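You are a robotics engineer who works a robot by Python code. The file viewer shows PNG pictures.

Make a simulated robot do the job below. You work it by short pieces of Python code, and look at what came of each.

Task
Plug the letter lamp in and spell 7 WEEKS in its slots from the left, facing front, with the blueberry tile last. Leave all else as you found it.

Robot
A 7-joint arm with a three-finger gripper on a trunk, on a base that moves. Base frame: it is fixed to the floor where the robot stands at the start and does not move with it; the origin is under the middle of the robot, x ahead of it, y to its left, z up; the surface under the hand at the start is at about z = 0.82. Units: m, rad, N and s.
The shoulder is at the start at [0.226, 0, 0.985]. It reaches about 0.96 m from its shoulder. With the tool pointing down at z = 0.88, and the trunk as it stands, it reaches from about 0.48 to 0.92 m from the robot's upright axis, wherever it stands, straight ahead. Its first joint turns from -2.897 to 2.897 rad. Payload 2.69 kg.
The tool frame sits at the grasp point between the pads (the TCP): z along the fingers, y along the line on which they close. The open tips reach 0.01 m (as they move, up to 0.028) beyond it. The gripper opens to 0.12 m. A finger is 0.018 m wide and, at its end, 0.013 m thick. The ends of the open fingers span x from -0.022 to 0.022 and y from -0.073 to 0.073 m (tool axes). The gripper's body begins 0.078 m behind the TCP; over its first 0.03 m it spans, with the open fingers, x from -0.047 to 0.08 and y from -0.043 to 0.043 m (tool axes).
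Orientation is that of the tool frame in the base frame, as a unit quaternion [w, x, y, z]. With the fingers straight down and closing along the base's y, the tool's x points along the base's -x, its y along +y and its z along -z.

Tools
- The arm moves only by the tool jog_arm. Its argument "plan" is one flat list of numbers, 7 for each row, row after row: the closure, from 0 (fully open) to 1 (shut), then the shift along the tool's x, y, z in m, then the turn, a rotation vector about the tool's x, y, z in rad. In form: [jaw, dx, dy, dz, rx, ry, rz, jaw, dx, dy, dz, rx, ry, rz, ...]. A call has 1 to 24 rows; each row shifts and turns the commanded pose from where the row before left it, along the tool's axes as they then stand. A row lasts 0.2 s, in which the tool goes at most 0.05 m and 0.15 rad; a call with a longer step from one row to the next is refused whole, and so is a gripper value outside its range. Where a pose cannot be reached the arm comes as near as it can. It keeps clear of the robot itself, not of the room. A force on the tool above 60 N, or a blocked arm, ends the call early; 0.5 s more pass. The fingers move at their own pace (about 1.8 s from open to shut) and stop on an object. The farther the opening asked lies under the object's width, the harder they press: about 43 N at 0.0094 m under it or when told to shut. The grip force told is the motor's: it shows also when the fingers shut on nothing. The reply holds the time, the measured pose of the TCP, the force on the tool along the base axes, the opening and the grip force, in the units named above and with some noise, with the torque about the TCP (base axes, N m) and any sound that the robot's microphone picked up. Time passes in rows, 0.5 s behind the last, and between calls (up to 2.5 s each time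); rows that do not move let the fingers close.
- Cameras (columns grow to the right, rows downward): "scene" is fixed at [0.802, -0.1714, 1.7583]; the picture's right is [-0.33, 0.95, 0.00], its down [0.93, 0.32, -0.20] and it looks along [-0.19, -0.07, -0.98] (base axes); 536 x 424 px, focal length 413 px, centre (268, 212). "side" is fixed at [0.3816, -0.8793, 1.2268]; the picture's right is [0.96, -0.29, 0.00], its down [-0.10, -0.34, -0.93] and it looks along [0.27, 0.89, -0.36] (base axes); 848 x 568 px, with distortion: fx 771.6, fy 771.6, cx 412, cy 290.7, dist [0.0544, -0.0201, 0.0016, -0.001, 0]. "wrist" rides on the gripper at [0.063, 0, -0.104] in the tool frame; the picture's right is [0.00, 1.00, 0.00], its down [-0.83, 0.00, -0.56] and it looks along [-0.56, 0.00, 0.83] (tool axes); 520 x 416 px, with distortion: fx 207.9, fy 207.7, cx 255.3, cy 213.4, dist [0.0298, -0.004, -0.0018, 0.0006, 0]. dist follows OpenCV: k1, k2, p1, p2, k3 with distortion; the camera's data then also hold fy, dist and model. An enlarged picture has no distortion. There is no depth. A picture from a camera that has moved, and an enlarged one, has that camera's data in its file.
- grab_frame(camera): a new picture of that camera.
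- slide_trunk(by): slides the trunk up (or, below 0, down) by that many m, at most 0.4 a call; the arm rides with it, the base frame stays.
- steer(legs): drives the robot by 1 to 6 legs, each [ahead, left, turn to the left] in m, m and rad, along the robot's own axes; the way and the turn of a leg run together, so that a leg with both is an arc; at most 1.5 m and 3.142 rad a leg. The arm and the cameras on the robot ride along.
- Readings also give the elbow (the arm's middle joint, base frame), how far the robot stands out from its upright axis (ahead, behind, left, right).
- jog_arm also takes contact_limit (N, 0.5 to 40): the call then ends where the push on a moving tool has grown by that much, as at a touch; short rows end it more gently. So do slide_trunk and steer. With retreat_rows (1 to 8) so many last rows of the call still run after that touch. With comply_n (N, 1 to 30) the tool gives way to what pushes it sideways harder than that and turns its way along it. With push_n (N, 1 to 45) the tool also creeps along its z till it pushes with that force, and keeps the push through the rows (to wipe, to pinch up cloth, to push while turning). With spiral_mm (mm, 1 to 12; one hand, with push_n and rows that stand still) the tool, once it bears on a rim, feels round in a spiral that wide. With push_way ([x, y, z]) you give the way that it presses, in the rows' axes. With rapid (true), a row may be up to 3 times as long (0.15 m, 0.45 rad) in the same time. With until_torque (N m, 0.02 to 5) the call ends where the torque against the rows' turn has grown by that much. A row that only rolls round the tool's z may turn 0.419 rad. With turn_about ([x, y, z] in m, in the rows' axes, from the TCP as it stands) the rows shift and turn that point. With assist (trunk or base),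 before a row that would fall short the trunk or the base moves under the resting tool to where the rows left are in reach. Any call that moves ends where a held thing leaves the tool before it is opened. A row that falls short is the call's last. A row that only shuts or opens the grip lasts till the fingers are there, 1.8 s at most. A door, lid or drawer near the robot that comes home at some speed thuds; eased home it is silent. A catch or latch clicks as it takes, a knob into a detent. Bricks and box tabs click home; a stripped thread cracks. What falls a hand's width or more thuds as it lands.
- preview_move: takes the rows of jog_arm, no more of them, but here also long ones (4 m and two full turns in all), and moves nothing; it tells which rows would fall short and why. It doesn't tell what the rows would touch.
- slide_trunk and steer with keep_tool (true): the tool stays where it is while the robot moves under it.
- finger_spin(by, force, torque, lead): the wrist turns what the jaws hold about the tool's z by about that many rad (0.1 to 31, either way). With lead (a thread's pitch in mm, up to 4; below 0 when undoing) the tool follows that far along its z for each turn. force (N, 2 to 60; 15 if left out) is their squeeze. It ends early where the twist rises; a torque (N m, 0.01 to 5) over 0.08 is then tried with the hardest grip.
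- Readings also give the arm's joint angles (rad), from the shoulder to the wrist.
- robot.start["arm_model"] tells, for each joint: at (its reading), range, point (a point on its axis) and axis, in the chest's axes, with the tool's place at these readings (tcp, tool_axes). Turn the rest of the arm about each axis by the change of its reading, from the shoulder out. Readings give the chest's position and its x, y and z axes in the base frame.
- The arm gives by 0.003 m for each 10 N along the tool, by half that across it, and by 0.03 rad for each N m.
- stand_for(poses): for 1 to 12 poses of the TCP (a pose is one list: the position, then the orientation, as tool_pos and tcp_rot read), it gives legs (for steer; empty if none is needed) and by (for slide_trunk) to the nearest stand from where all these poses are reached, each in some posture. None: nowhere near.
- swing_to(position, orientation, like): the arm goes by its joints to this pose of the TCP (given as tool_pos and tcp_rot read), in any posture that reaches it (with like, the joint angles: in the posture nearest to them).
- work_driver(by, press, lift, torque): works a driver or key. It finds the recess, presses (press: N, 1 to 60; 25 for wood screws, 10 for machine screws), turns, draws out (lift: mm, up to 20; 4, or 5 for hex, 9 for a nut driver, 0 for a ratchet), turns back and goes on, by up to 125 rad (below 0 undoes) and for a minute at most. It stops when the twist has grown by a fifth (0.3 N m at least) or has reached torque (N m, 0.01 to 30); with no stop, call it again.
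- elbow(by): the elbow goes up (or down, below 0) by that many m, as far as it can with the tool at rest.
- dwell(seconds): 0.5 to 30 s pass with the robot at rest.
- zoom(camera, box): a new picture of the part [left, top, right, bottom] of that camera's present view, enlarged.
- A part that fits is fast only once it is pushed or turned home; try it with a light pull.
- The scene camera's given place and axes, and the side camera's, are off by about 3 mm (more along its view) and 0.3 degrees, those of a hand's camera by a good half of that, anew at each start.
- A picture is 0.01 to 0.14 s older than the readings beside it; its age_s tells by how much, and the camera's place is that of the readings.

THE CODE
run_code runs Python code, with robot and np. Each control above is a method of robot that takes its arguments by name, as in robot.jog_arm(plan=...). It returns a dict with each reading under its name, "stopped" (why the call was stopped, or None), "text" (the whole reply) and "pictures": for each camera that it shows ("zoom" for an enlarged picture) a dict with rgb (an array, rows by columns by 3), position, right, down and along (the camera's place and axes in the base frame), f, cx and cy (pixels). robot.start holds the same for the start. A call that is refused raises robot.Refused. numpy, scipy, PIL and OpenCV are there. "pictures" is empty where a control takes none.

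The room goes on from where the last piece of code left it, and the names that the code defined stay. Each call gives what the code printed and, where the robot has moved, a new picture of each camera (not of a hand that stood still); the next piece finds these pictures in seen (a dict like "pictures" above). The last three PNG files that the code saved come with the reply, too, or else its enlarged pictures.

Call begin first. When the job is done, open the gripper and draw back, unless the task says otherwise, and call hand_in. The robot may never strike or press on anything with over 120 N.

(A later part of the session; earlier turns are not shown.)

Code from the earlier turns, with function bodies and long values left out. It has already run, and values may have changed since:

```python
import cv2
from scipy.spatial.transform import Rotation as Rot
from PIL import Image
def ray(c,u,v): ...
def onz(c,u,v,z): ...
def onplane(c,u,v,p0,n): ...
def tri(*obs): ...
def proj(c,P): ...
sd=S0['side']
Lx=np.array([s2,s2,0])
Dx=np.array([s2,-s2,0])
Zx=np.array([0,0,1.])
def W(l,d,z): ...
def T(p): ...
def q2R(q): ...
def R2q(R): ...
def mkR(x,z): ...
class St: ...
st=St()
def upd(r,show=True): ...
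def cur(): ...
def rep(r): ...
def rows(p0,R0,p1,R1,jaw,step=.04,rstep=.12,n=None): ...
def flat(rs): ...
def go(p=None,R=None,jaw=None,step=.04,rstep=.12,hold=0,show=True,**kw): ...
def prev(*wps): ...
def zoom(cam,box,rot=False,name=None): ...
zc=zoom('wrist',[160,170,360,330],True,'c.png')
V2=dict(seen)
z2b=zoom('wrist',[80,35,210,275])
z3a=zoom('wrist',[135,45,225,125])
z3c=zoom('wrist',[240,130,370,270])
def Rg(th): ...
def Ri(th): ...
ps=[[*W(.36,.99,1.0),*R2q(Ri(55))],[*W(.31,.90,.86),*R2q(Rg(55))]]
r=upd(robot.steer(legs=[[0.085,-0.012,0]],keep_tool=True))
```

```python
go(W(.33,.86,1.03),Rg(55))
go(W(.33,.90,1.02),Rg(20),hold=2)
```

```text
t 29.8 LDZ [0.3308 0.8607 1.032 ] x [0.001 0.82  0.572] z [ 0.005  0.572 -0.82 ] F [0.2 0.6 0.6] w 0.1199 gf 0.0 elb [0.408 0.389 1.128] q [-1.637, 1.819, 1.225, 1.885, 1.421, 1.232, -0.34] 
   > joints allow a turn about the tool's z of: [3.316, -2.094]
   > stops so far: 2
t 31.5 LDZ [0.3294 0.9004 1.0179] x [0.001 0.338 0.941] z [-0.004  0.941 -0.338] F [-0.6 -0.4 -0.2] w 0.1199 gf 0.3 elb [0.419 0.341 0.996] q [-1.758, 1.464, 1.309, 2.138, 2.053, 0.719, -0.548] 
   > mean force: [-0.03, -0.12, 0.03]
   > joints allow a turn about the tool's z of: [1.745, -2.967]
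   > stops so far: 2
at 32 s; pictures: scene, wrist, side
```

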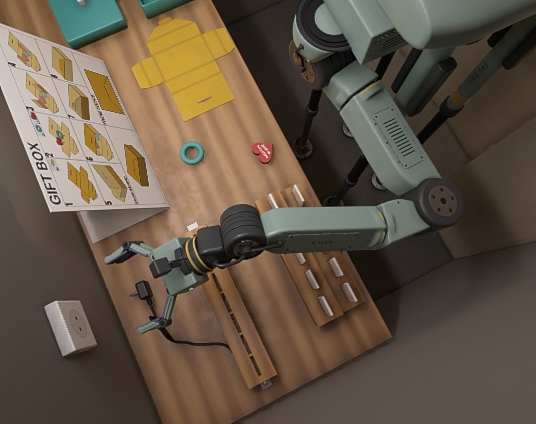

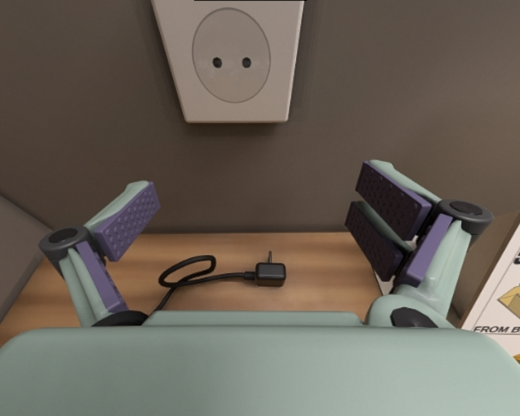

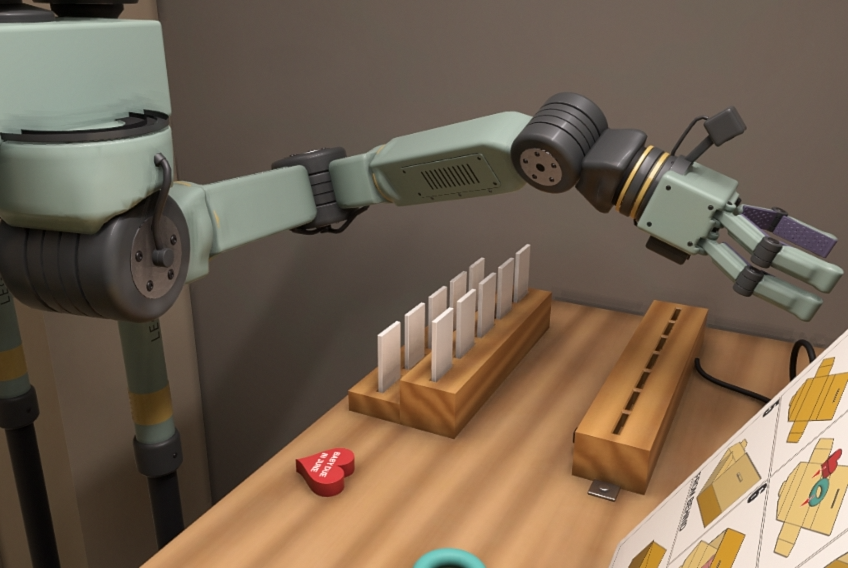

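```python
V4=dict(seen)
z4s=zoom('wrist',[182,15,282,115])
z4p=zoom('wrist',[225,235,305,299])
upd(robot.elbow(by=0.12))
go(W(.45,.89,1.04),mkR(Zx,Dx*np.cos(.6)-Lx*np.sin(.6)-Zx*.1),hold=2)
```

```text
t 32.6 LDZ [0.3293 0.9006 1.0183] x [0.001 0.338 0.941] z [-0.004  0.941 -0.338] F [-0.1 -0.3  0.5] w 0.1199 gf 0.0 elb [0.406 0.324 1.117] q [-1.815, 1.82, 1.501, 2.136, 2.136, 0.405, -0.883] 
   > stops so far: 2
t 35.2 LDZ [0.4495 0.8882 1.0382] x [-0.057  0.083  0.995] z [-0.562  0.821 -0.101] F [-0.  -0.6  0.4] w 0.1199 gf 0.0 elb [0.406 0.402 0.935] q [-1.574, 1.237, 1.028, 1.33, 0.815, 1.145, 1.066] 
   > mean force: [-0.02, 0.34, -0.16]
   > joints allow a turn about the tool's z of: [2.094, -4.712]
   > stops so far: 2
at 35 s; pictures: scene, wrist, side, 042_zoom.png, 043_zoom.png
```

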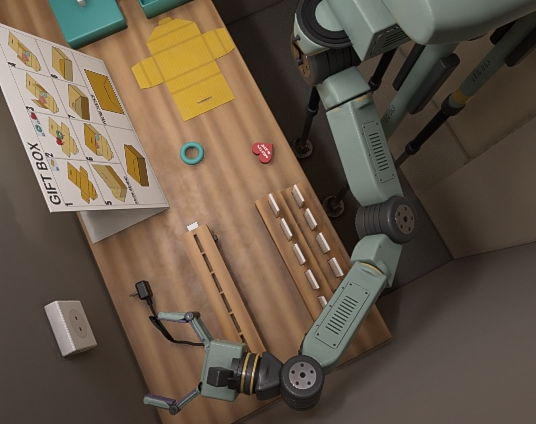

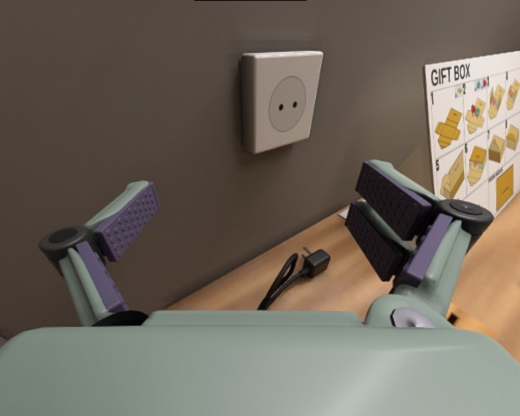

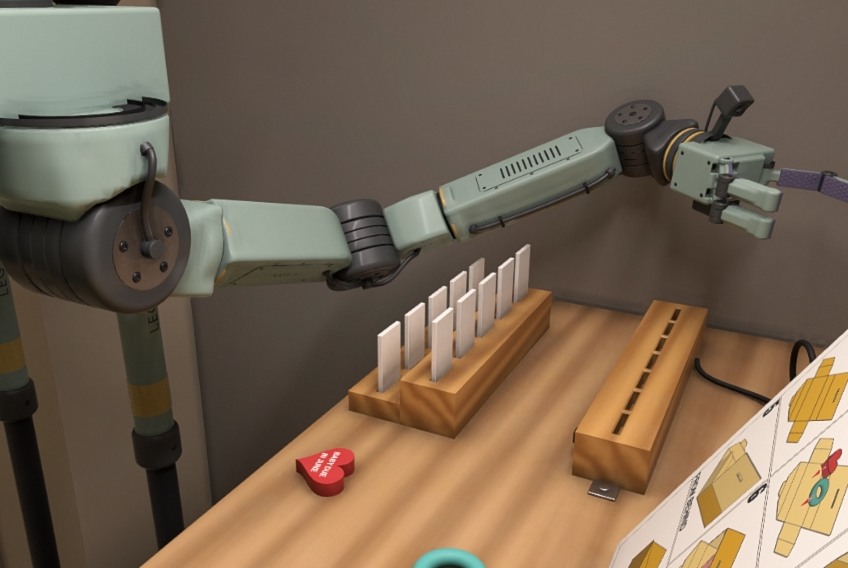

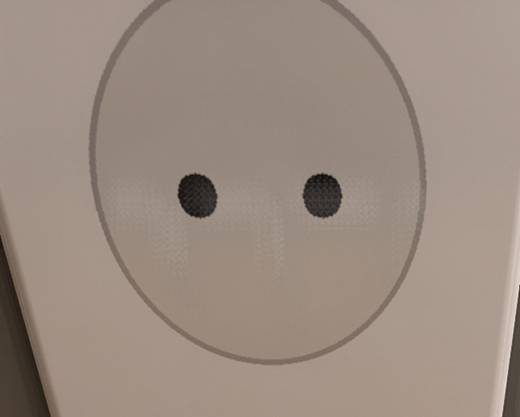

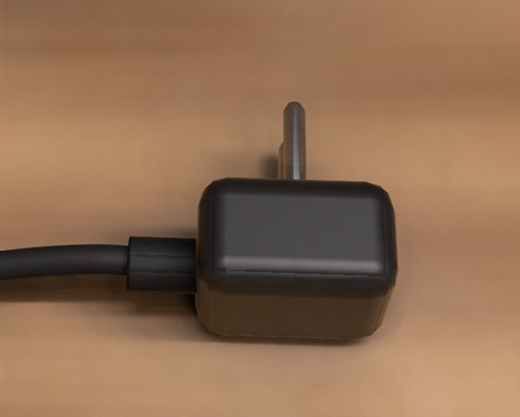

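```python
V5=dict(seen)
z5s=zoom('wrist',[232,45,342,160])
z5p=zoom('wrist',[280,235,350,291])
upd(robot.elbow(by=0.2))
def sgo(p=None,R=None,jaw=None,seg=.06,rseg=.25,zmin=1.06,hold=0,**kw):
    p0,R0=cur();p=p0 if p is None else np.array(p);R=R0 if R is None else R
    rv=Rot.from_matrix(R0.T@R).as_rotvec()
    n=max(1,int(np.ceil(max(np.linalg.norm(p-p0)/seg,np.linalg.norm(rv)/rseg))))
    lo=9
    for i in range(1,n+1):
        r=go(p0+(p-p0)*i/n,R0@Rot.from_rotvec(rv*i/n).as_matrix(),jaw=jaw,show=False,hold=hold if i==n else 0,**kw)
        if r['stopped']: return r
        lo=min(lo,r['elbow'][2])
        if r['elbow'][2]<zmin:
            r=upd(robot.elbow(by=float(zmin+.05-r['elbow'][2])),False)
    rep(r);print('   lowest elbow',lo)
    return r
```

```text
t 37.0 LDZ [0.4498 0.8885 1.0387] x [-0.057  0.083  0.995] z [-0.562  0.821 -0.101] F [-0.8 -0.4  0.3] w 0.1199 gf 0.0 elb [0.414 0.386 1.129] q [-1.644, 1.868, 1.888, 1.33, -0.393, 1.002, 1.77] 
   > stops so far: 2
at 37 s; pictures: scene, wrist, side, 047_zoom.png, 048_zoom.png
```

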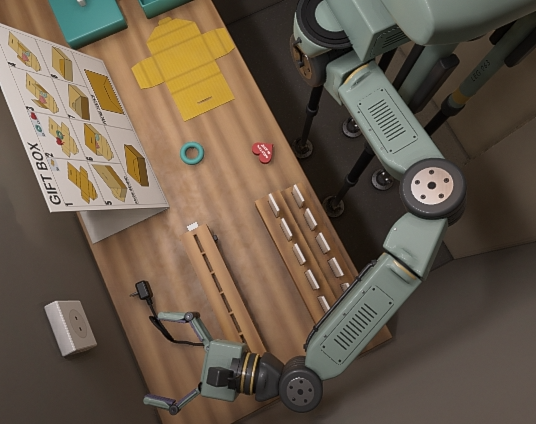

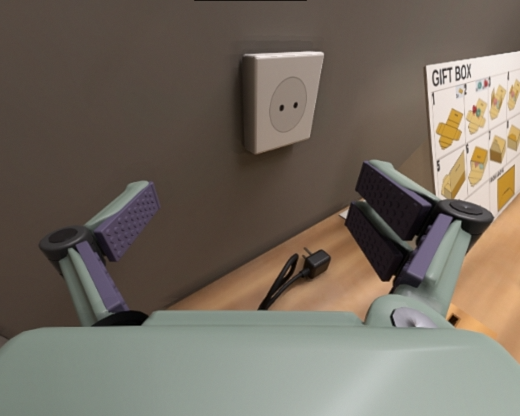

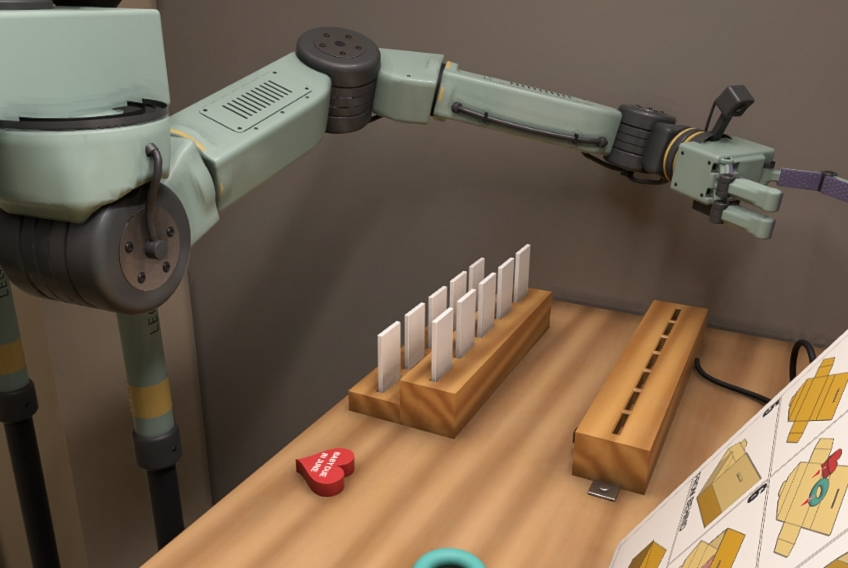

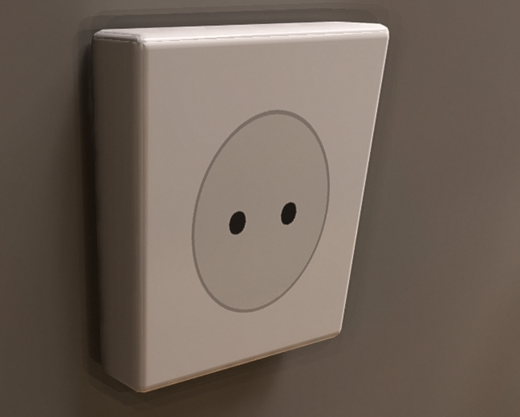

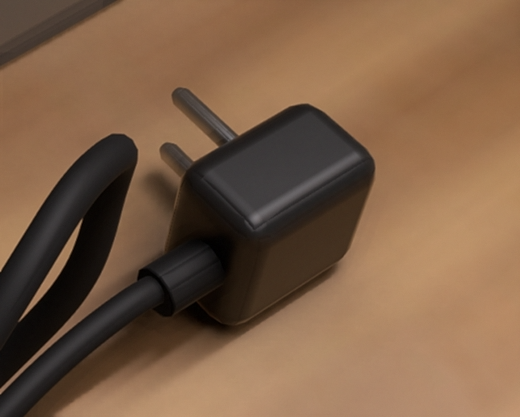

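```python
def TT(*o):
    x,e=tri(*o);return T(x),e
zs0=zoom('scene',[30,260,190,400])
print('hole L',TT((z4s,197.5,195.5),(z5s,237.5,222.5)),TT((z4s,197.5,195.5),(z5s,237.5,222.5),(zs0,178.5,209)))
print('hole R',TT((z4s,322.5,195.5),(z5s,288.5,213)),TT((z4s,322.5,195.5),(z5s,288.5,213),(zs0,166,176)))
print('pin up tip',TT((z4p,294.5,104),(z5p,176,92),(z3a,134,193)))
print('pin lo tip',TT((z4p,287,145),(z5p,164,147),(z3a,169,187)))
print('relief end',TT((z4p,129,264),(z5p,155,291),(z3a,315,358)))
print('top corners',TT((z4p,220,262),(z5p,253,220),(z3a,316,281)),TT((z4p,385,262),(z5p,362,156),(z3a,297,108)))
print('top corners',TT((z4p,222,195),(z5p,203,171),(z3a,246,276)),TT((z4p,378,195),(z5p,305,112),(z3a,222,105)))
```

```text
hole L (array([0.3533, 0.9861, 1.06  ]), [0.0002, 0.0002]) (array([0.3545, 0.9847, 1.0602]), [0.0014, 0.0003, 0.0015])
hole R (array([0.334 , 0.9866, 1.06  ]), [0.0002, 0.0002]) (array([0.3354, 0.9847, 1.0603]), [0.0016, 0.0004, 0.0015])
pin up tip (array([0.3067, 0.9542, 0.8464]), [0.0011, 0.0008, 0.001])
pin lo tip (array([0.3066, 0.9537, 0.827 ]), [0.0006, 0.0012, 0.001])
relief end (array([0.3413, 0.9226, 0.8364]), [0.0006, 0.0011, 0.0008])
top corners (array([0.3231, 0.9163, 0.8533]), [0.0009, 0.0015, 0.0018]) (array([0.2911, 0.9157, 0.8527]), [0.0017, 0.0011, 0.0022])
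top corners (array([0.3223, 0.9311, 0.8527]), [0.0008, 0.0014, 0.0011]) (array([0.2909, 0.9311, 0.8512]), [0.0011, 0.0013, 0.0016])
at 37 s; pictures: 051_zoom.png
```

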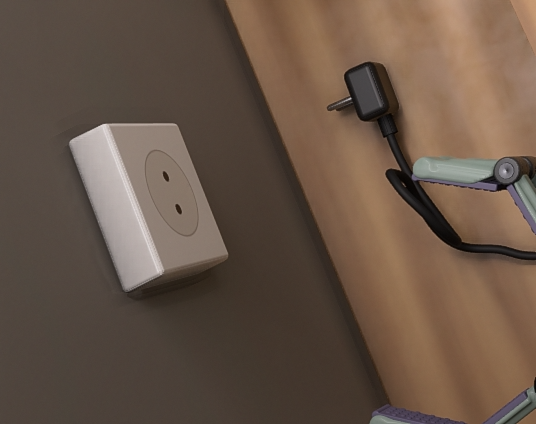

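```python
sgo(W(.32,.80,1.04),Rg(55))
sgo(W(.31,.78,0.98),Rg(70),hold=2)
cal=[]
def setjaw(w,hold=1):
    st.jaw=float(np.clip(1-w/.12,0,1))
    return upd(robot.jog_arm(plan=[st.jaw,0,0,0,0,0,0]*(1+hold)),False)
p,R=cur();c=proj(sd,p)
ims=[]
for w in [.12,.06,.038,.02,.004]:
    r=setjaw(w);p,R=cur()
    z=robot.zoom(camera='side',box=[int(c[0]-70),int(c[1]-60),int(c[0]+70),int(c[1]+60)])['pictures']['zoom']
    wv=robot.grab_frame(camera='wrist')['pictures']['wrist']
    cal.append((r['grip_width'],p,R,z,wv));print(w,r['grip_width'],T(p))
    im=z['rgb'].copy();y=r['grip_width']/2+.006
    for zz in [0,.01,.02,.03]:
        a=proj(z,p+R@[-.03,y,zz]);b=proj(z,p+R@[.03,y,zz]);cv2.line(im,tuple(a.astype(int)),tuple(b.astype(int)),(255,0,0),1)
    ims.append(im)
Image.fromarray(np.vstack([np.hstack(ims[:2]),np.hstack(ims[2:4])])).save('a.png')
Image.fromarray(ims[4]).save('b.png')
```

```text
t 43.8 LDZ [0.3205 0.8013 1.041 ] x [-0.002  0.82   0.572] z [-0.001  0.572 -0.82 ] F [-0.1 -0.4  0.2] w 0.1199 gf 0.0 elb [0.39  0.314 1.173] q [-1.854, 1.944, 1.206, 2.039, 1.244, 1.117, -0.305] 
   > joints allow a turn about the tool's z of: [3.316, 0.0]
   > stops so far: 2
   lowest elbow 1.1084
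t 45.7 LDZ [0.3114 0.7784 0.9806] x [-0.001  0.937  0.35 ] z [-0.002  0.35  -0.937] F [-0.6  0.1 -0.8] w 0.1199 gf 0.1 elb [0.402 0.353 1.147] q [-1.738, 1.876, 1.279, 2.025, 1.285, 1.351, -0.351] 
   > mean force: [0.03, 0.24, -0.64]
   > joints allow a turn about the tool's z of: [3.316, -0.698]
   > stops so far: 2
   lowest elbow 1.1467
0.12 0.1199 [0.3115 0.7787 0.9806]
0.06 0.0604 [0.3115 0.7787 0.9806]
0.038 0.0382 [0.3115 0.7787 0.9806]
0.02 0.02 [0.3115 0.7787 0.9806]
0.004 0.0039 [0.3115 0.7787 0.9806]
at 51 s; pictures: scene, wrist, side, a.png, b.png
```

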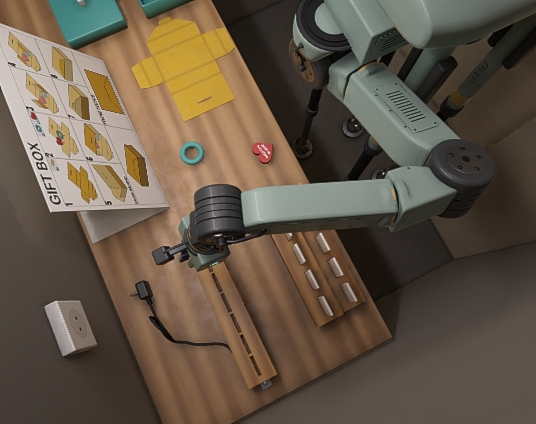

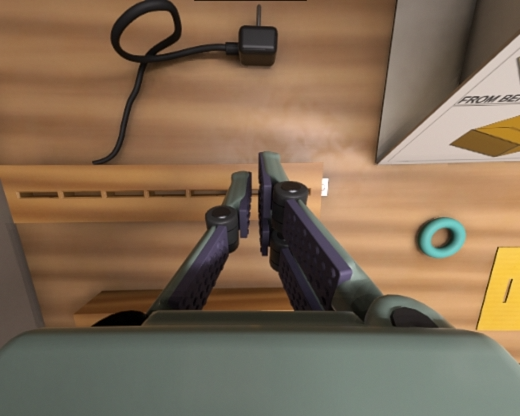

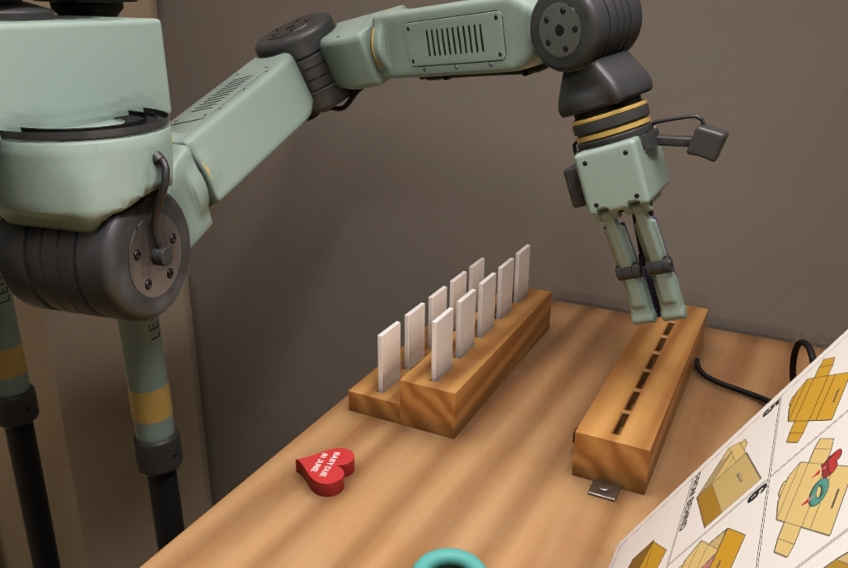

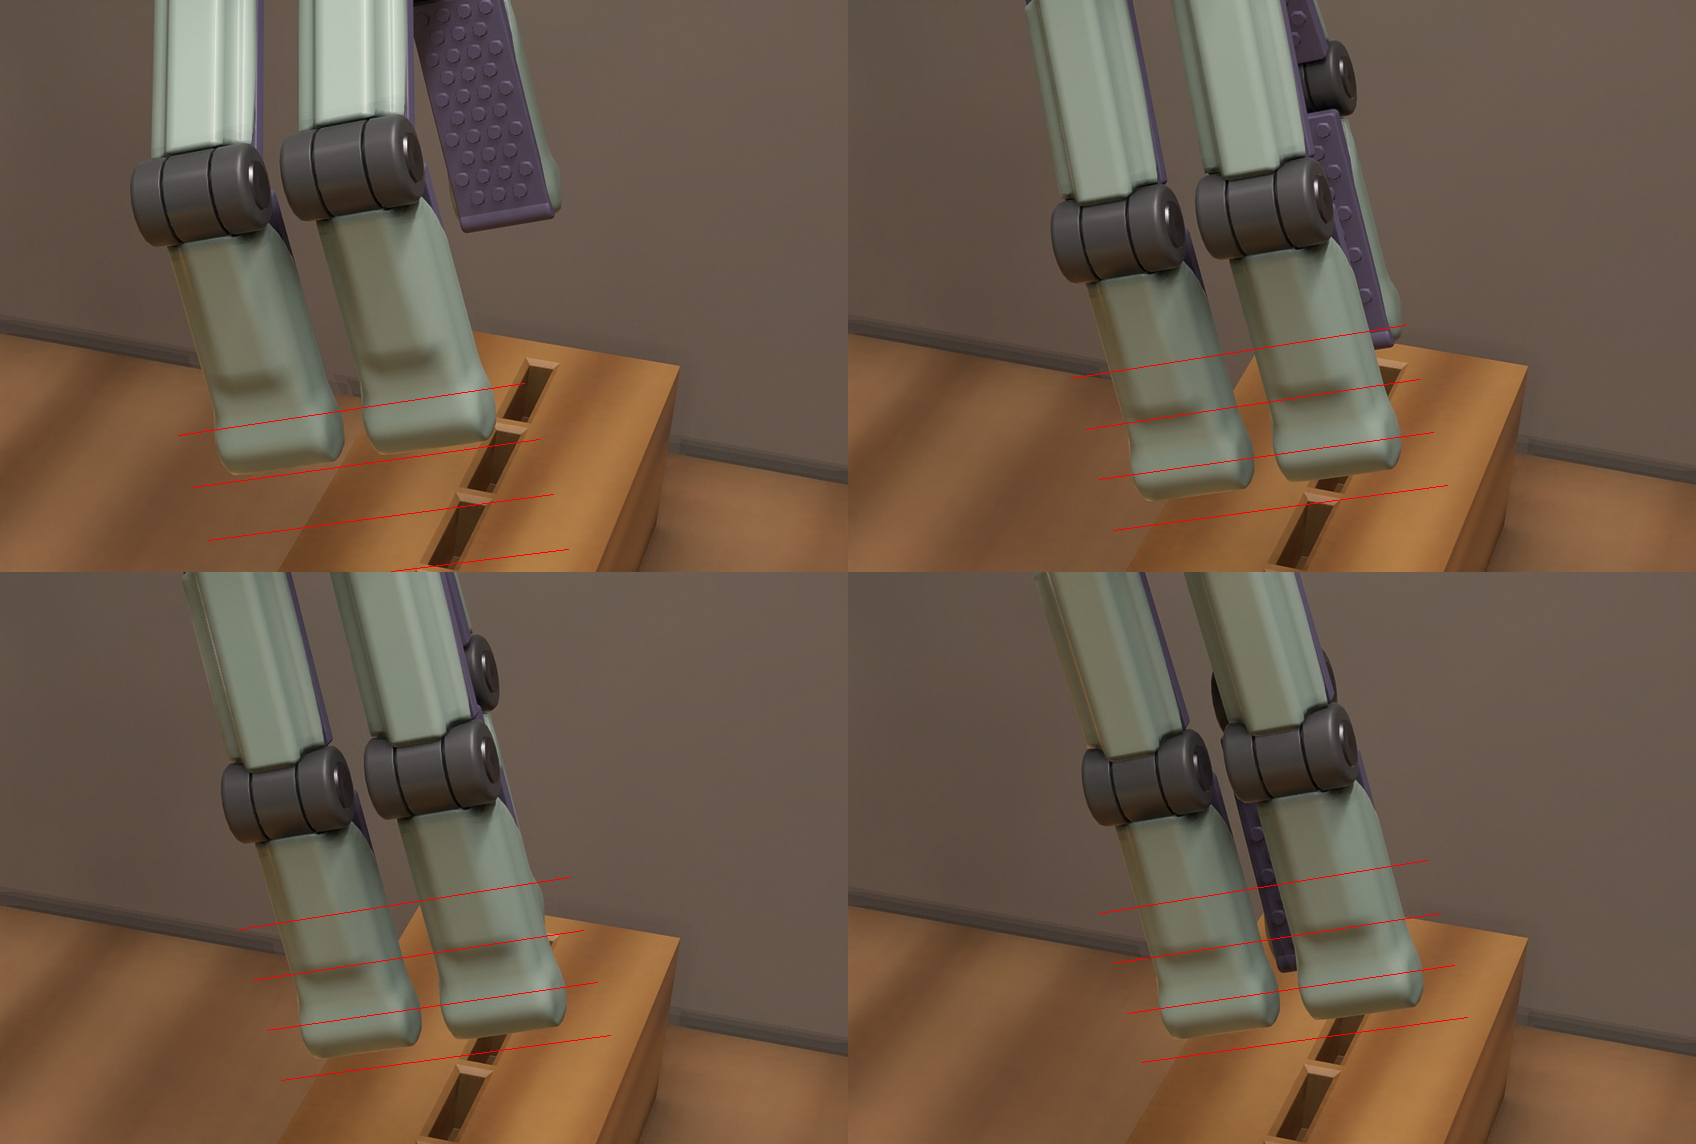

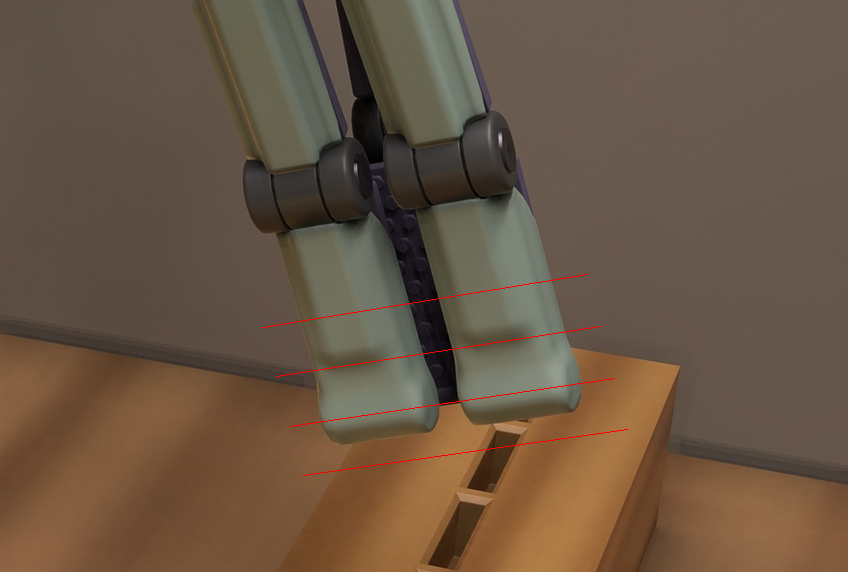

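```python
V6=dict(seen)
z6p=zoom('wrist',[215,0,305,72])
setjaw(.056)
RG=Rg(55)
plugc=W(.3068,.9235,.8367)
tip=plugc-0.0065*RG[:,2]+0.003*RG[:,0]
pg=tip-0.028*RG[:,2]
sgo(pg-0.05*RG[:,2],RG,zmin=1.04)
go(pg-0.05*RG[:,2],RG,hold=2)
def overlay(z,polys,name=None):
    im=z['rgb'].copy()
    for P,col in polys:
        pts=np.array([proj(z,p) for p in P])
        if len(pts)==1: cv2.circle(im,tuple(np.round(pts[0]).astype(int)),3,col,1)
        else: cv2.polylines(im,[np.round(pts*16).astype(np.int32)],False,col,1,cv2.LINE_AA,4)
    if name: Image.fromarray(im).save(name)
    return im
def zoomat(cam,P,half,c=None):
    c=c or robot.grab_frame(camera=cam)['pictures'][cam]
    u,v=proj(c,P);H,Wd=c['rgb'].shape[:2];hw=half*Wd/H
    u=np.clip(u,hw,Wd-hw);v=np.clip(v,half,H-half)
    return zoom(cam,[u-hw,v-half,u+hw,v+half])
z7p=zoomat('wrist',plugc,50)
```

```text
t 54.4 LDZ [0.3089 0.8783 0.9077] x [0.002 0.818 0.575] z [-0.001  0.575 -0.818] F [-0.1  0.4  0.3] w 0.0559 gf 0.1 elb [0.419 0.398 1.088] q [-1.606, 1.731, 1.478, 2.009, 1.653, 1.028, -0.476] 
   > joints allow a turn about the tool's z of: [3.491, -2.967]
   > stops so far: 2
   lowest elbow 1.0885
t 55.1 LDZ [0.308  0.876  0.9077] x [0.003 0.817 0.577] z [ 0.003  0.577 -0.817] F [-0.4  0.   0.6] w 0.0559 gf 0.0 elb [0.417 0.397 1.088] q [-1.609, 1.731, 1.477, 2.018, 1.656, 1.028, -0.485] 
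   > mean force: [-0.47, -0.27, -0.57]
   > joints allow a turn about the tool's z of: [3.491, -2.967]
   > stops so far: 2
at 55 s; pictures: scene, wrist, side, 075_zoom.png, 082_zoom.png
```

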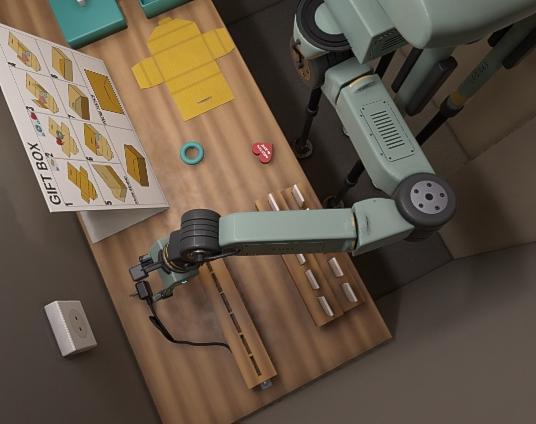

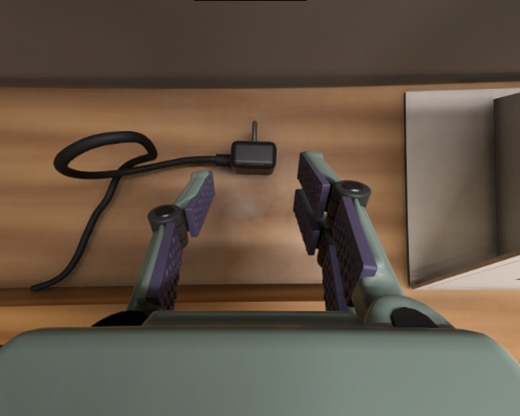

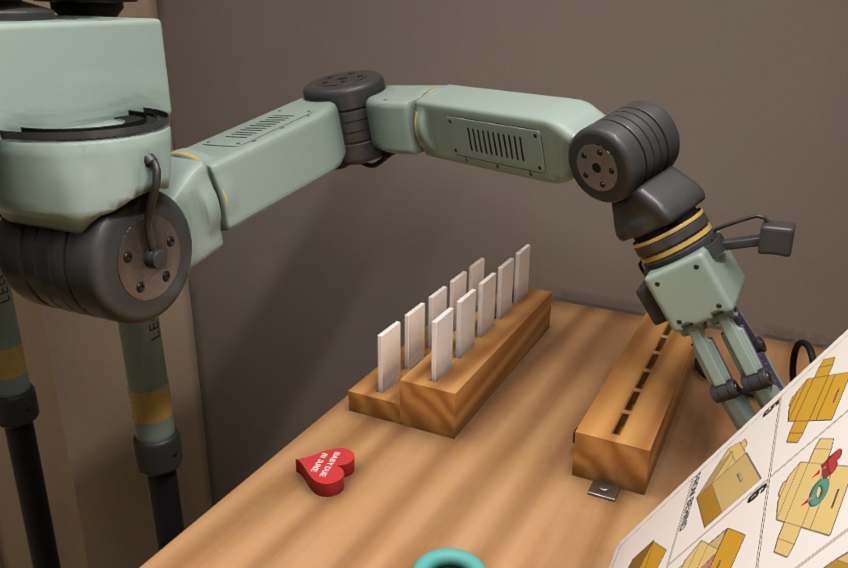

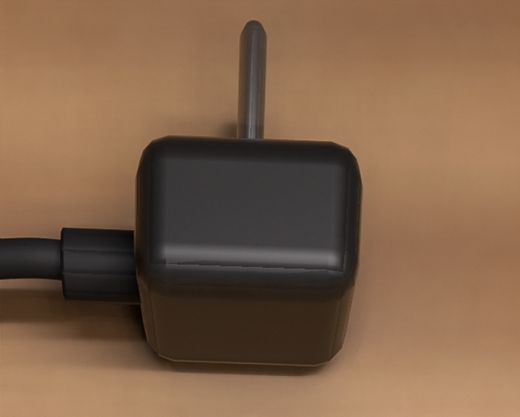

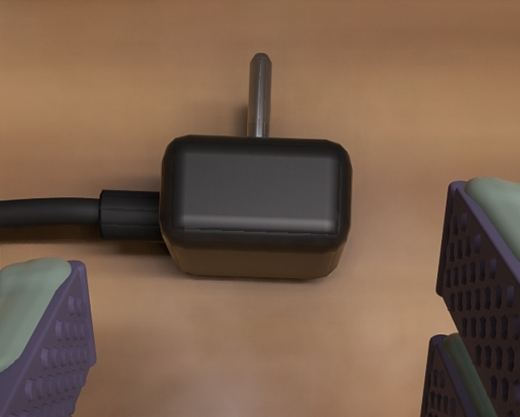

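```python
from scipy.optimize import least_squares
def corr(c,x):
    Rc=np.c_[c['right'],c['down'],c['along']];Rn=Rc@Rot.from_rotvec(x[:3]).as_matrix()
    d=dict(c);d['position']=np.array(c['position'])+Rc@x[3:6];d['right'],d['down'],d['along']=Rn.T;return d
def rt(u,v): return (519-u,415-v)
OBS={'pin':[(z4p,294.5,104),(z5p,176,92),(z3a,134,193),(z6p,254,23),(z7p,261,56),(z2b,37,149)],
'relief':[(z4p,129,264),(z5p,155,291),(z3a,315,358),(z6p,63,265),(z7p,101,215)],
'hL':[(z4s,197.5,195.5),(z5s,237.5,222.5)],'hR':[(z4s,322.5,195.5),(z5s,288.5,213)],
'lampBR':[(z2b,163,50),(zc,*rt(431,58))],'lampFR':[(z2b,252,50),(zc,*rt(447,103))],
'lampBL':[(z3c,175,397),(zc,*rt(37,58)),(z2b,288,394)],'lampFL':[(z3c,278,397),(zc,*rt(21,105))],
}
def BA(OBS,sig=1.5):
    keys=list(OBS);P0=np.array([tri(*OBS[k])[0] for k in keys])
    def f(x):
        res=[]
        for k,P in zip(keys,x[6:].reshape(-1,3)):
            for c,u,v in OBS[k]:
                p,d=ray(corr(c,x),u,v);e=np.cross(d,P-p);res+=list(e/.0004)
        res+=list(x[:3]/.003)+list(x[3:6]/.0018)
        return np.array(res)
    s=least_squares(f,np.r_[np.zeros(6),P0.ravel()],loss='soft_l1')
    print('cam',s.x[:6],'rms',np.sqrt(np.mean(s.fun**2)))
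    out={}
    for k,P in zip(keys,s.x[6:].reshape(-1,3)):
        out[k]=P;print(k,T(P),tri(*[(corr(c,s.x),u,v) for c,u,v in OBS[k]])[1])
    return s.x[:6],out
XC,PT=BA(OBS)
for g,p,R,z,wv in cal[-1:]:
    print('cam in tool',R.T@(wv['position']-p),R.T@wv['right'],R.T@wv['along'])
    c=corr(wv,XC);print('corr',R.T@(c['position']-p),R.T@c['right'],R.T@c['along'])
```

```text
cam [-0.0053 -0.001  -0.0022  0.0002 -0.0012 -0.0006] rms 0.9897716050606588
pin [0.3073 0.9541 0.8467] [0.0017, 0.0005, 0.0006, 0.0002, 0.0005, 0.0002]
relief [0.3422 0.9222 0.8374] [0.0015, 0.0007, 0.0002, 0.0003, 0.0009]
hL [0.3535 0.9863 1.0602] [0.0, 0.0]
hR [0.3342 0.9869 1.0602] [0.0, 0.0]
lampBR [0.2368 0.8067 0.8623] [0.0007, 0.0007]
lampFR [0.2352 0.7416 0.8633] [0.0003, 0.0003]
lampBL [0.5855 0.7975 0.8667] [0.0003, 0.0005, 0.0007]
lampFL [0.5843 0.7338 0.8663] [0.0008, 0.0008]
cam in tool [ 0.0642  0.0002 -0.1031] [ 0.0042  1.     -0.003 ] [-0.5553  0.0048  0.8316]
corr [ 0.0655  0.0004 -0.1029] [ 0.0054  1.     -0.001 ] [-0.5598  0.0038  0.8286]
at 55 s; pictures: none, as the robot has not moved
```

```python
plugc=W(.3073,.9228,.8372)
tip=plugc-0.0068*RG[:,2]+0.003*RG[:,0]
pg=tip-0.028*RG[:,2]
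go(pg-0.015*RG[:,2],RG,step=.02,contact_limit=5)
go(pg,RG,step=.005,contact_limit=4,hold=2)
print('target',T(pg))
def boxedges(c,R,h):
    P=[]
    for ax in range(3):
        o=[a for a in range(3) if a!=ax]
        for s1 in(-1,1):
            for s2_ in(-1,1):
                a=np.zeros(3);a[o[0]]=s1*h[o[0]];a[o[1]]=s2_*h[o[1]];b=a.copy();a[ax]=-h[ax];b[ax]=h[ax]
                P.append(([c+R@a,c+R@b],(255,0,0)))
    return P
RT=np.c_[Lx,Dx,Zx]
z8p=zoomat('wrist',plugc,55)
overlay(z8p,boxedges(plugc,RT,[.019,.011,.017]),'a.png');
```

```text
t 57.0 LDZ [0.306  0.8974 0.879 ] x [-0.001  0.823  0.569] z [ 0.004  0.569 -0.823] F [0.1 0.1 0.6] w 0.0559 gf 0.1 elb [0.417 0.418 1.076] q [-1.545, 1.702, 1.539, 1.965, 1.716, 1.004, -0.497] 
   > joints allow a turn about the tool's z of: [3.491, -2.967]
   > stops so far: 2
t 58.2 LDZ [0.3079 0.9052 0.867 ] x [0.    0.819 0.574] z [-0.002  0.574 -0.819] F [ 0.2  0.4 -0.7] w 0.0559 gf 0.1 elb [0.418 0.425 1.067] q [-1.529, 1.682, 1.562, 1.944, 1.74, 0.983, -0.496] 
   > mean force: [-0.03, -0.16, -0.16]
   > joints allow a turn about the tool's z of: [3.491, -3.142]
   > stops so far: 2
target [0.3073 0.9053 0.8674]
at 58 s; pictures: scene, wrist, side, a.png
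```

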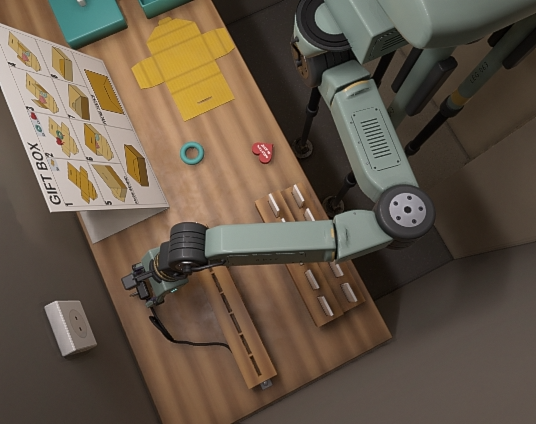

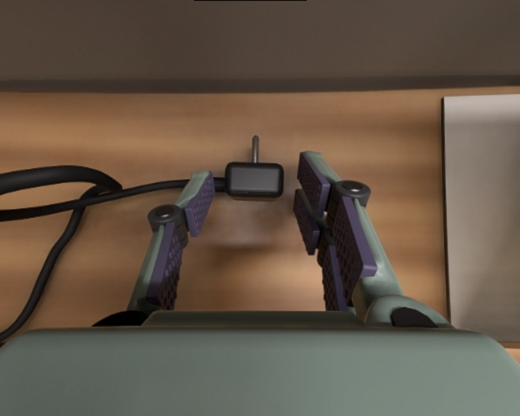

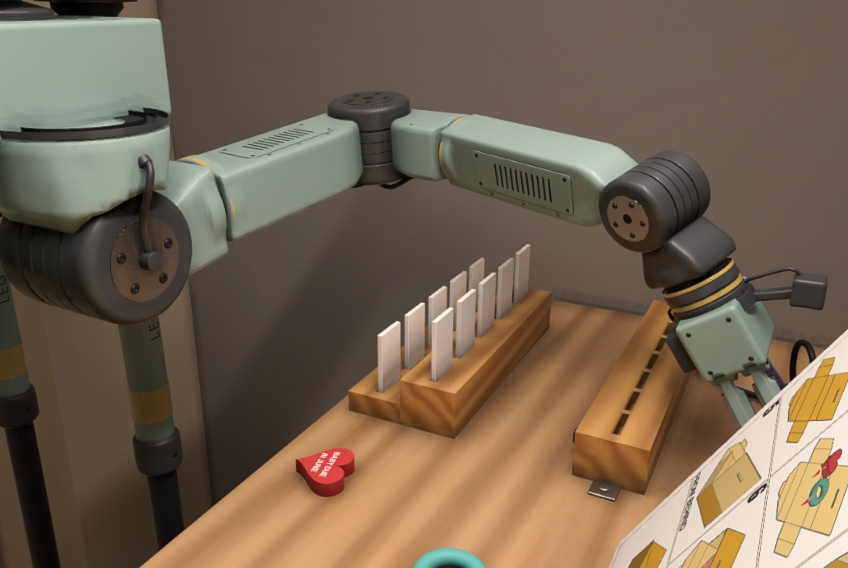

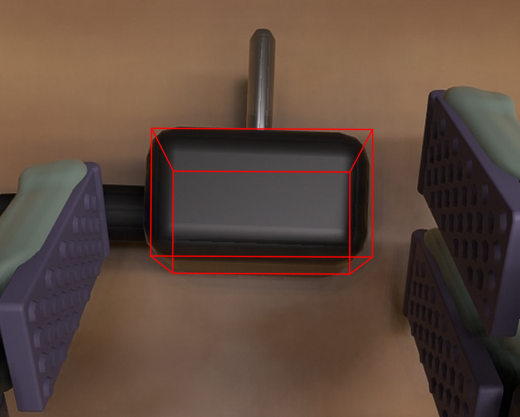

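```python
for w in [.044,.039,.034,.024]:
    rep(setjaw(w,hold=2))
z9p=zoomat('wrist',plugc,55)
overlay(z9p,boxedges(plugc,RT,[.019,.011,.017]),'a.png');
```

```text
t 59.2 LDZ [0.3079 0.9052 0.8672] x [0.001 0.818 0.575] z [ 0.002  0.575 -0.818] F [ 0.1 -0.3 -0.1] w 0.044 gf 0.2 elb [0.418 0.425 1.067] q [-1.529, 1.682, 1.562, 1.944, 1.74, 0.983, -0.497] 
   > mean force: [0.07, 0.01, 0.29]
   > joints allow a turn about the tool's z of: [3.491, -3.142]
   > stops so far: 2
t 60.2 LDZ [0.3077 0.9069 0.8686] x [0.001 0.818 0.575] z [ 0.002  0.575 -0.818] F [-0.8 -0.4  1.6] w 0.04 gf 4.3 elb [0.418 0.426 1.068] q [-1.525, 1.684, 1.562, 1.944, 1.742, 0.983, -0.499] 
   > mean force: [-0.36, -0.17, 1.16]
   > joints allow a turn about the tool's z of: [3.491, -3.142]
   > stops so far: 2
t 61.4 LDZ [0.3075 0.9067 0.8686] x [-0.001  0.817  0.577] z [ 0.001  0.577 -0.817] F [0.  1.  3.5] w 0.04 gf 23.3 elb [0.421 0.427 1.068] q [-1.527, 1.684, 1.562, 1.946, 1.744, 0.983, -0.501] 
   > mean force: [-0.24, -0.29, 2.32]
   > joints allow a turn about the tool's z of: [3.491, -3.142]
   > stops so far: 2
t 62.4 LDZ [0.3077 0.9068 0.8687] x [0.002 0.817 0.577] z [-0.002  0.577 -0.817] F [1.2 0.4 2.8] w 0.04 gf 42.1 elb [0.421 0.427 1.068] q [-1.527, 1.682, 1.56, 1.943, 1.738, 0.983, -0.496] 
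   > mean force: [0.54, 0.18, 2.62]
   > joints allow a turn about the tool's z of: [3.491, -3.142]
   > stops so far: 2
at 62 s; pictures: scene, wrist, side, a.png
```

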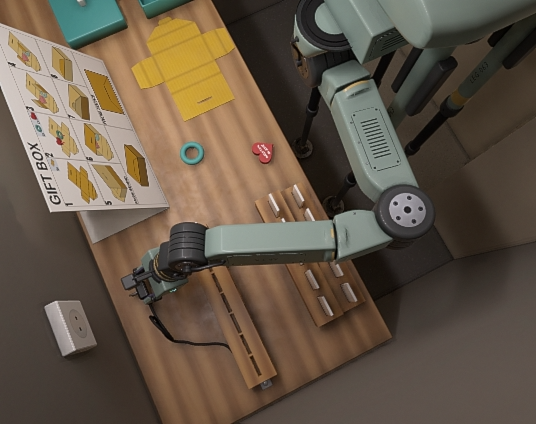

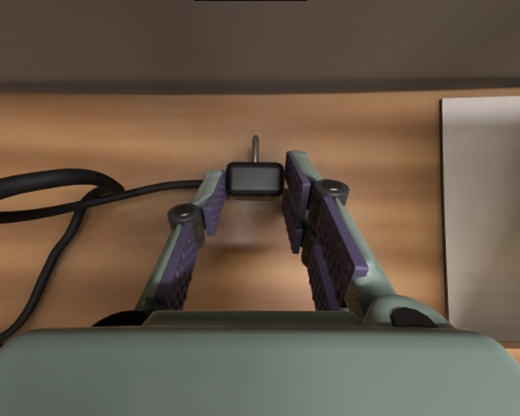

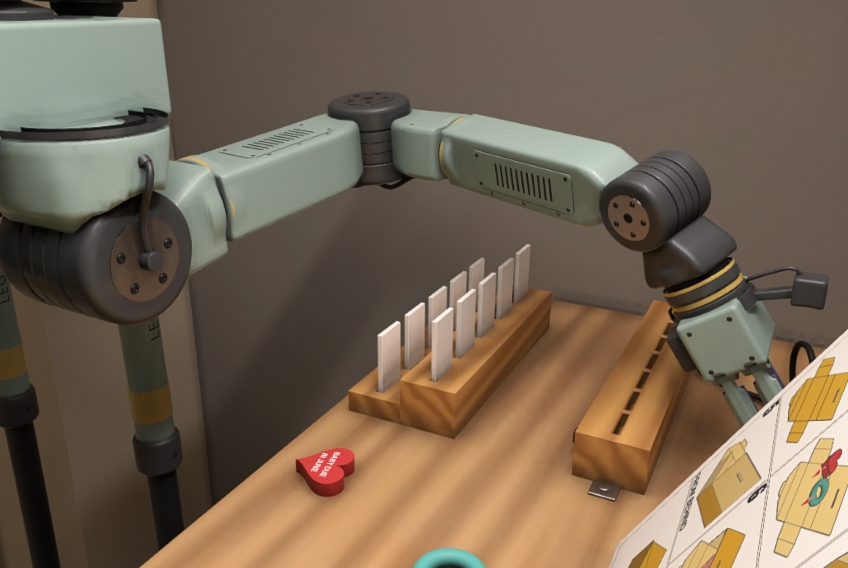

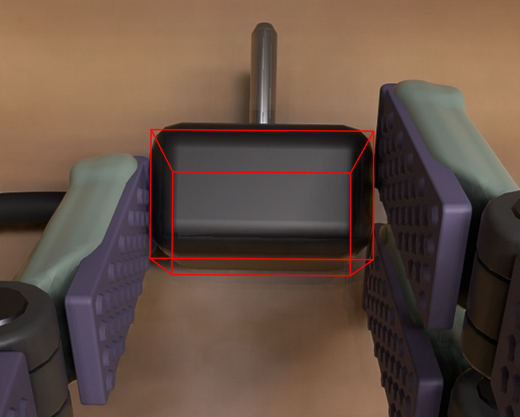

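```python
pG,RGm=cur()
pinU_t=RGm.T@(W(.3073,.9555,.8467)-pG);pinL_t=RGm.T@(W(.3073,.9555,.8277)-pG);print(pinU_t,pinL_t)
go(pG+[0,0,.03],RG,step=.01)
sgo(W(.33,.885,.97),RG,zmin=1.08,step=.02)
za1=zoom('wrist',[186,115,324,225])
Image.fromarray(np.hstack([z9p['rgb'],za1['rgb']])).save('a.png')
```

```text
[0.0271 0.0004 0.0461] [0.0161 0.0003 0.0616]
t 63.8 LDZ [0.3078 0.9056 0.8979] x [-0.006  0.819  0.574] z [-0.003  0.574 -0.819] F [-0.6 -0.7 -0.6] w 0.04 gf 41.5 elb [0.418 0.42  1.082] q [-1.531, 1.717, 1.506, 1.934, 1.674, 1.018, -0.466] 
   > joints allow a turn about the tool's z of: [3.491, -2.618]
   > stops so far: 2
t 65.4 LDZ [0.3293 0.8857 0.9689] x [0.001 0.823 0.568] z [ 0.     0.568 -0.823] F [-0.6  0.3 -1.5] w 0.04 gf 41.7 elb [0.413 0.405 1.115] q [-1.59, 1.791, 1.372, 1.89, 1.506, 1.117, -0.367] 
   > joints allow a turn about the tool's z of: [3.316, -2.618]
   > stops so far: 2
   lowest elbow 1.0984
at 65 s; pictures: scene, wrist, side, a.png
```

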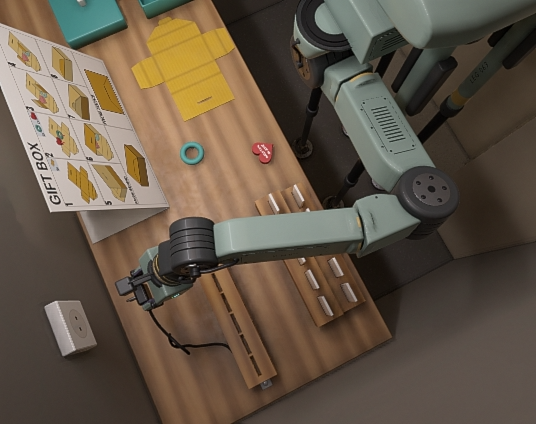

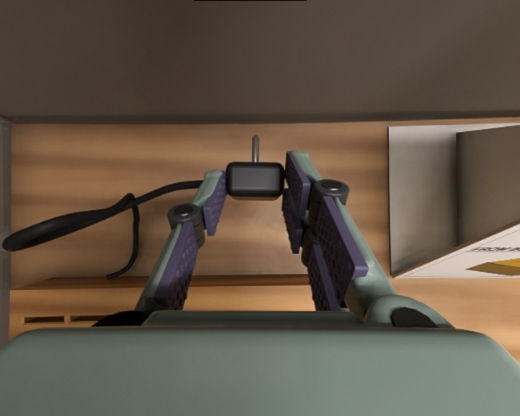

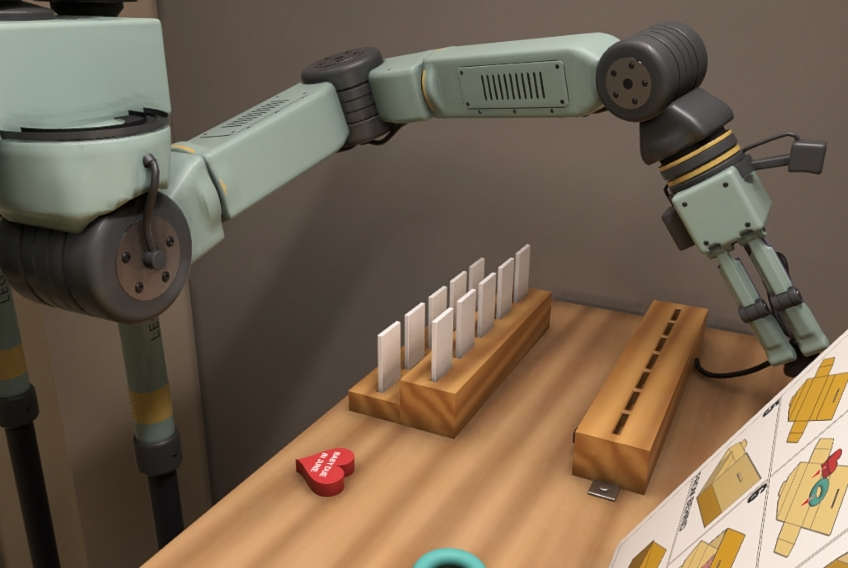

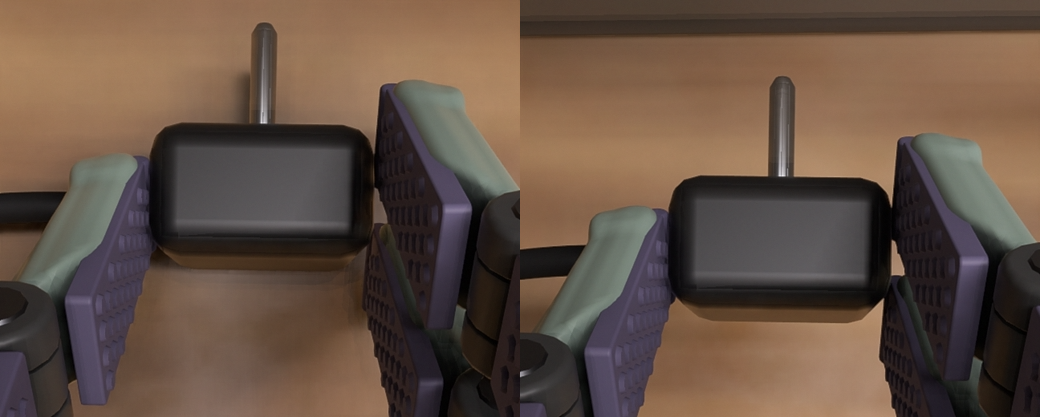

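```python
RI=Ri(55);pm=(pinU_t+pinL_t)/2
hole=W(.3438,.9866,1.0602)
pI=hole-RI@pm;print(T(pI))
Rh=RG@Rot.from_rotvec(Rot.from_matrix(RG.T@RI).as_rotvec()*.5).as_matrix()
sgo(W(.355,.885,1.04),Rh,zmin=1.08,step=.02,rstep=.08,rseg=.2)
sgo(pI-0.05*Dx,RI,zmin=1.08,step=.02,rstep=.08,rseg=.2,hold=2)
```

```text
[0.3755 0.938  1.0598]
t 71.5 LDZ [0.3553 0.8852 1.0416] x [0.406 0.821 0.402] z [-0.576  0.571 -0.584] F [ 1.3 -0.1 -1. ] w 0.04 gf 41.7 elb [0.408 0.4   1.126] q [-1.599, 1.847, 1.491, 1.442, 0.508, 1.14, 0.017] 
   > stops so far: 2
   lowest elbow 1.0699
t 77.5 LDZ [0.3758 0.8888 1.0603] x [0.578 0.816 0.002] z [-0.816  0.578  0.001] F [-0.3 -0.  -1.7] w 0.04 gf 42.5 elb [0.405 0.435 1.128] q [-1.491, 1.89, 1.958, 1.227, -0.497, 1.349, 0.239] 
   > stops so far: 2
   lowest elbow 1.0673
at 77 s; pictures: scene, wrist, side
```

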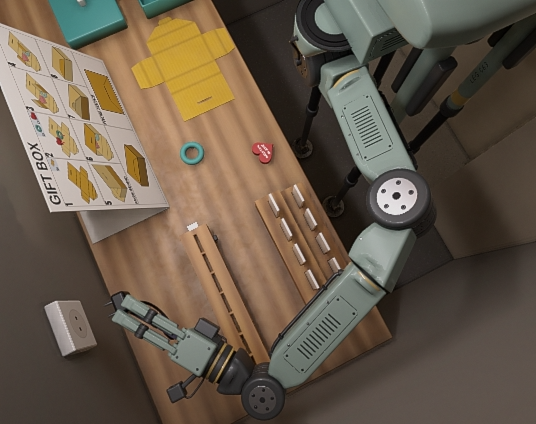

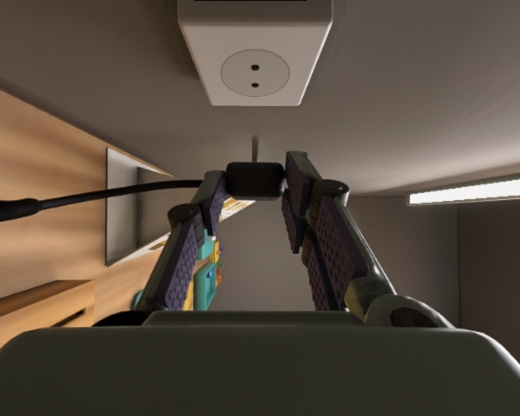

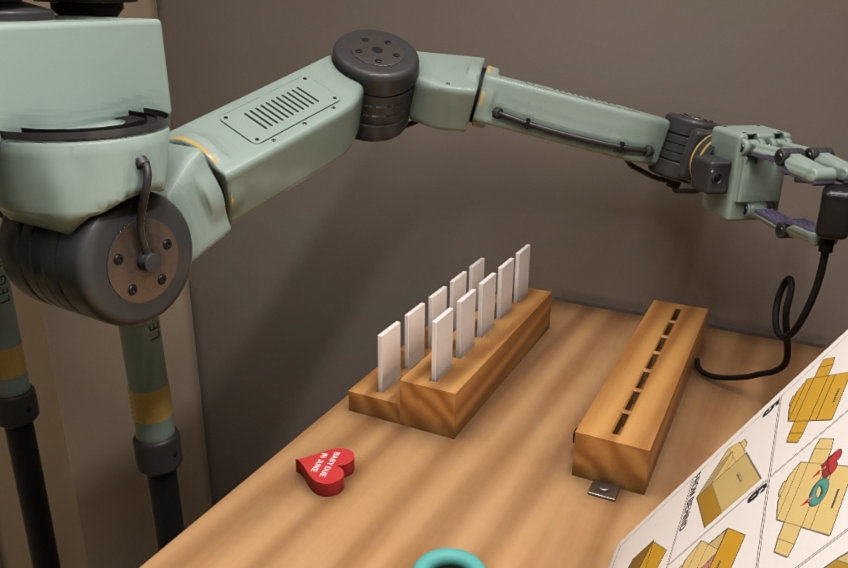

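```python
zh1=zoom('wrist',[205,45,305,125])
go(pI-0.008*Dx,RI,step=.01,contact_limit=5,hold=2)
zh2=zoom('wrist',[193,95,318,195])
zh3=zoom('scene',[55,290,143,360])
p,R=cur()
pts=[([p+R@pinU_t],(255,0,0)),([p+R@pinL_t],(255,0,0)),([hole+.0095*Lx],(0,255,0)),([hole-.0095*Lx],(0,255,0))]
overlay(zh1,pts[2:],'a.png');overlay(zh2,pts,'b.png');overlay(zh3,pts,'c.png');
```

```text
t 79.7 LDZ [0.3745 0.9289 1.0594] x [0.577 0.816 0.   ] z [-0.816  0.577  0.001] F [ 0.  -0.4 -1.6] w 0.04 gf 41.5 elb [0.396 0.479 1.111] q [-1.368, 1.843, 1.957, 1.072, -0.471, 1.363, 0.192] 
   > mean force: [-0.27, 0.69, -1.21]
   > joints allow a turn about the tool's z of: [3.316, -3.316]
   > stops so far: 2
at 80 s; pictures: scene, wrist, side, a.png, b.png, c.png
```

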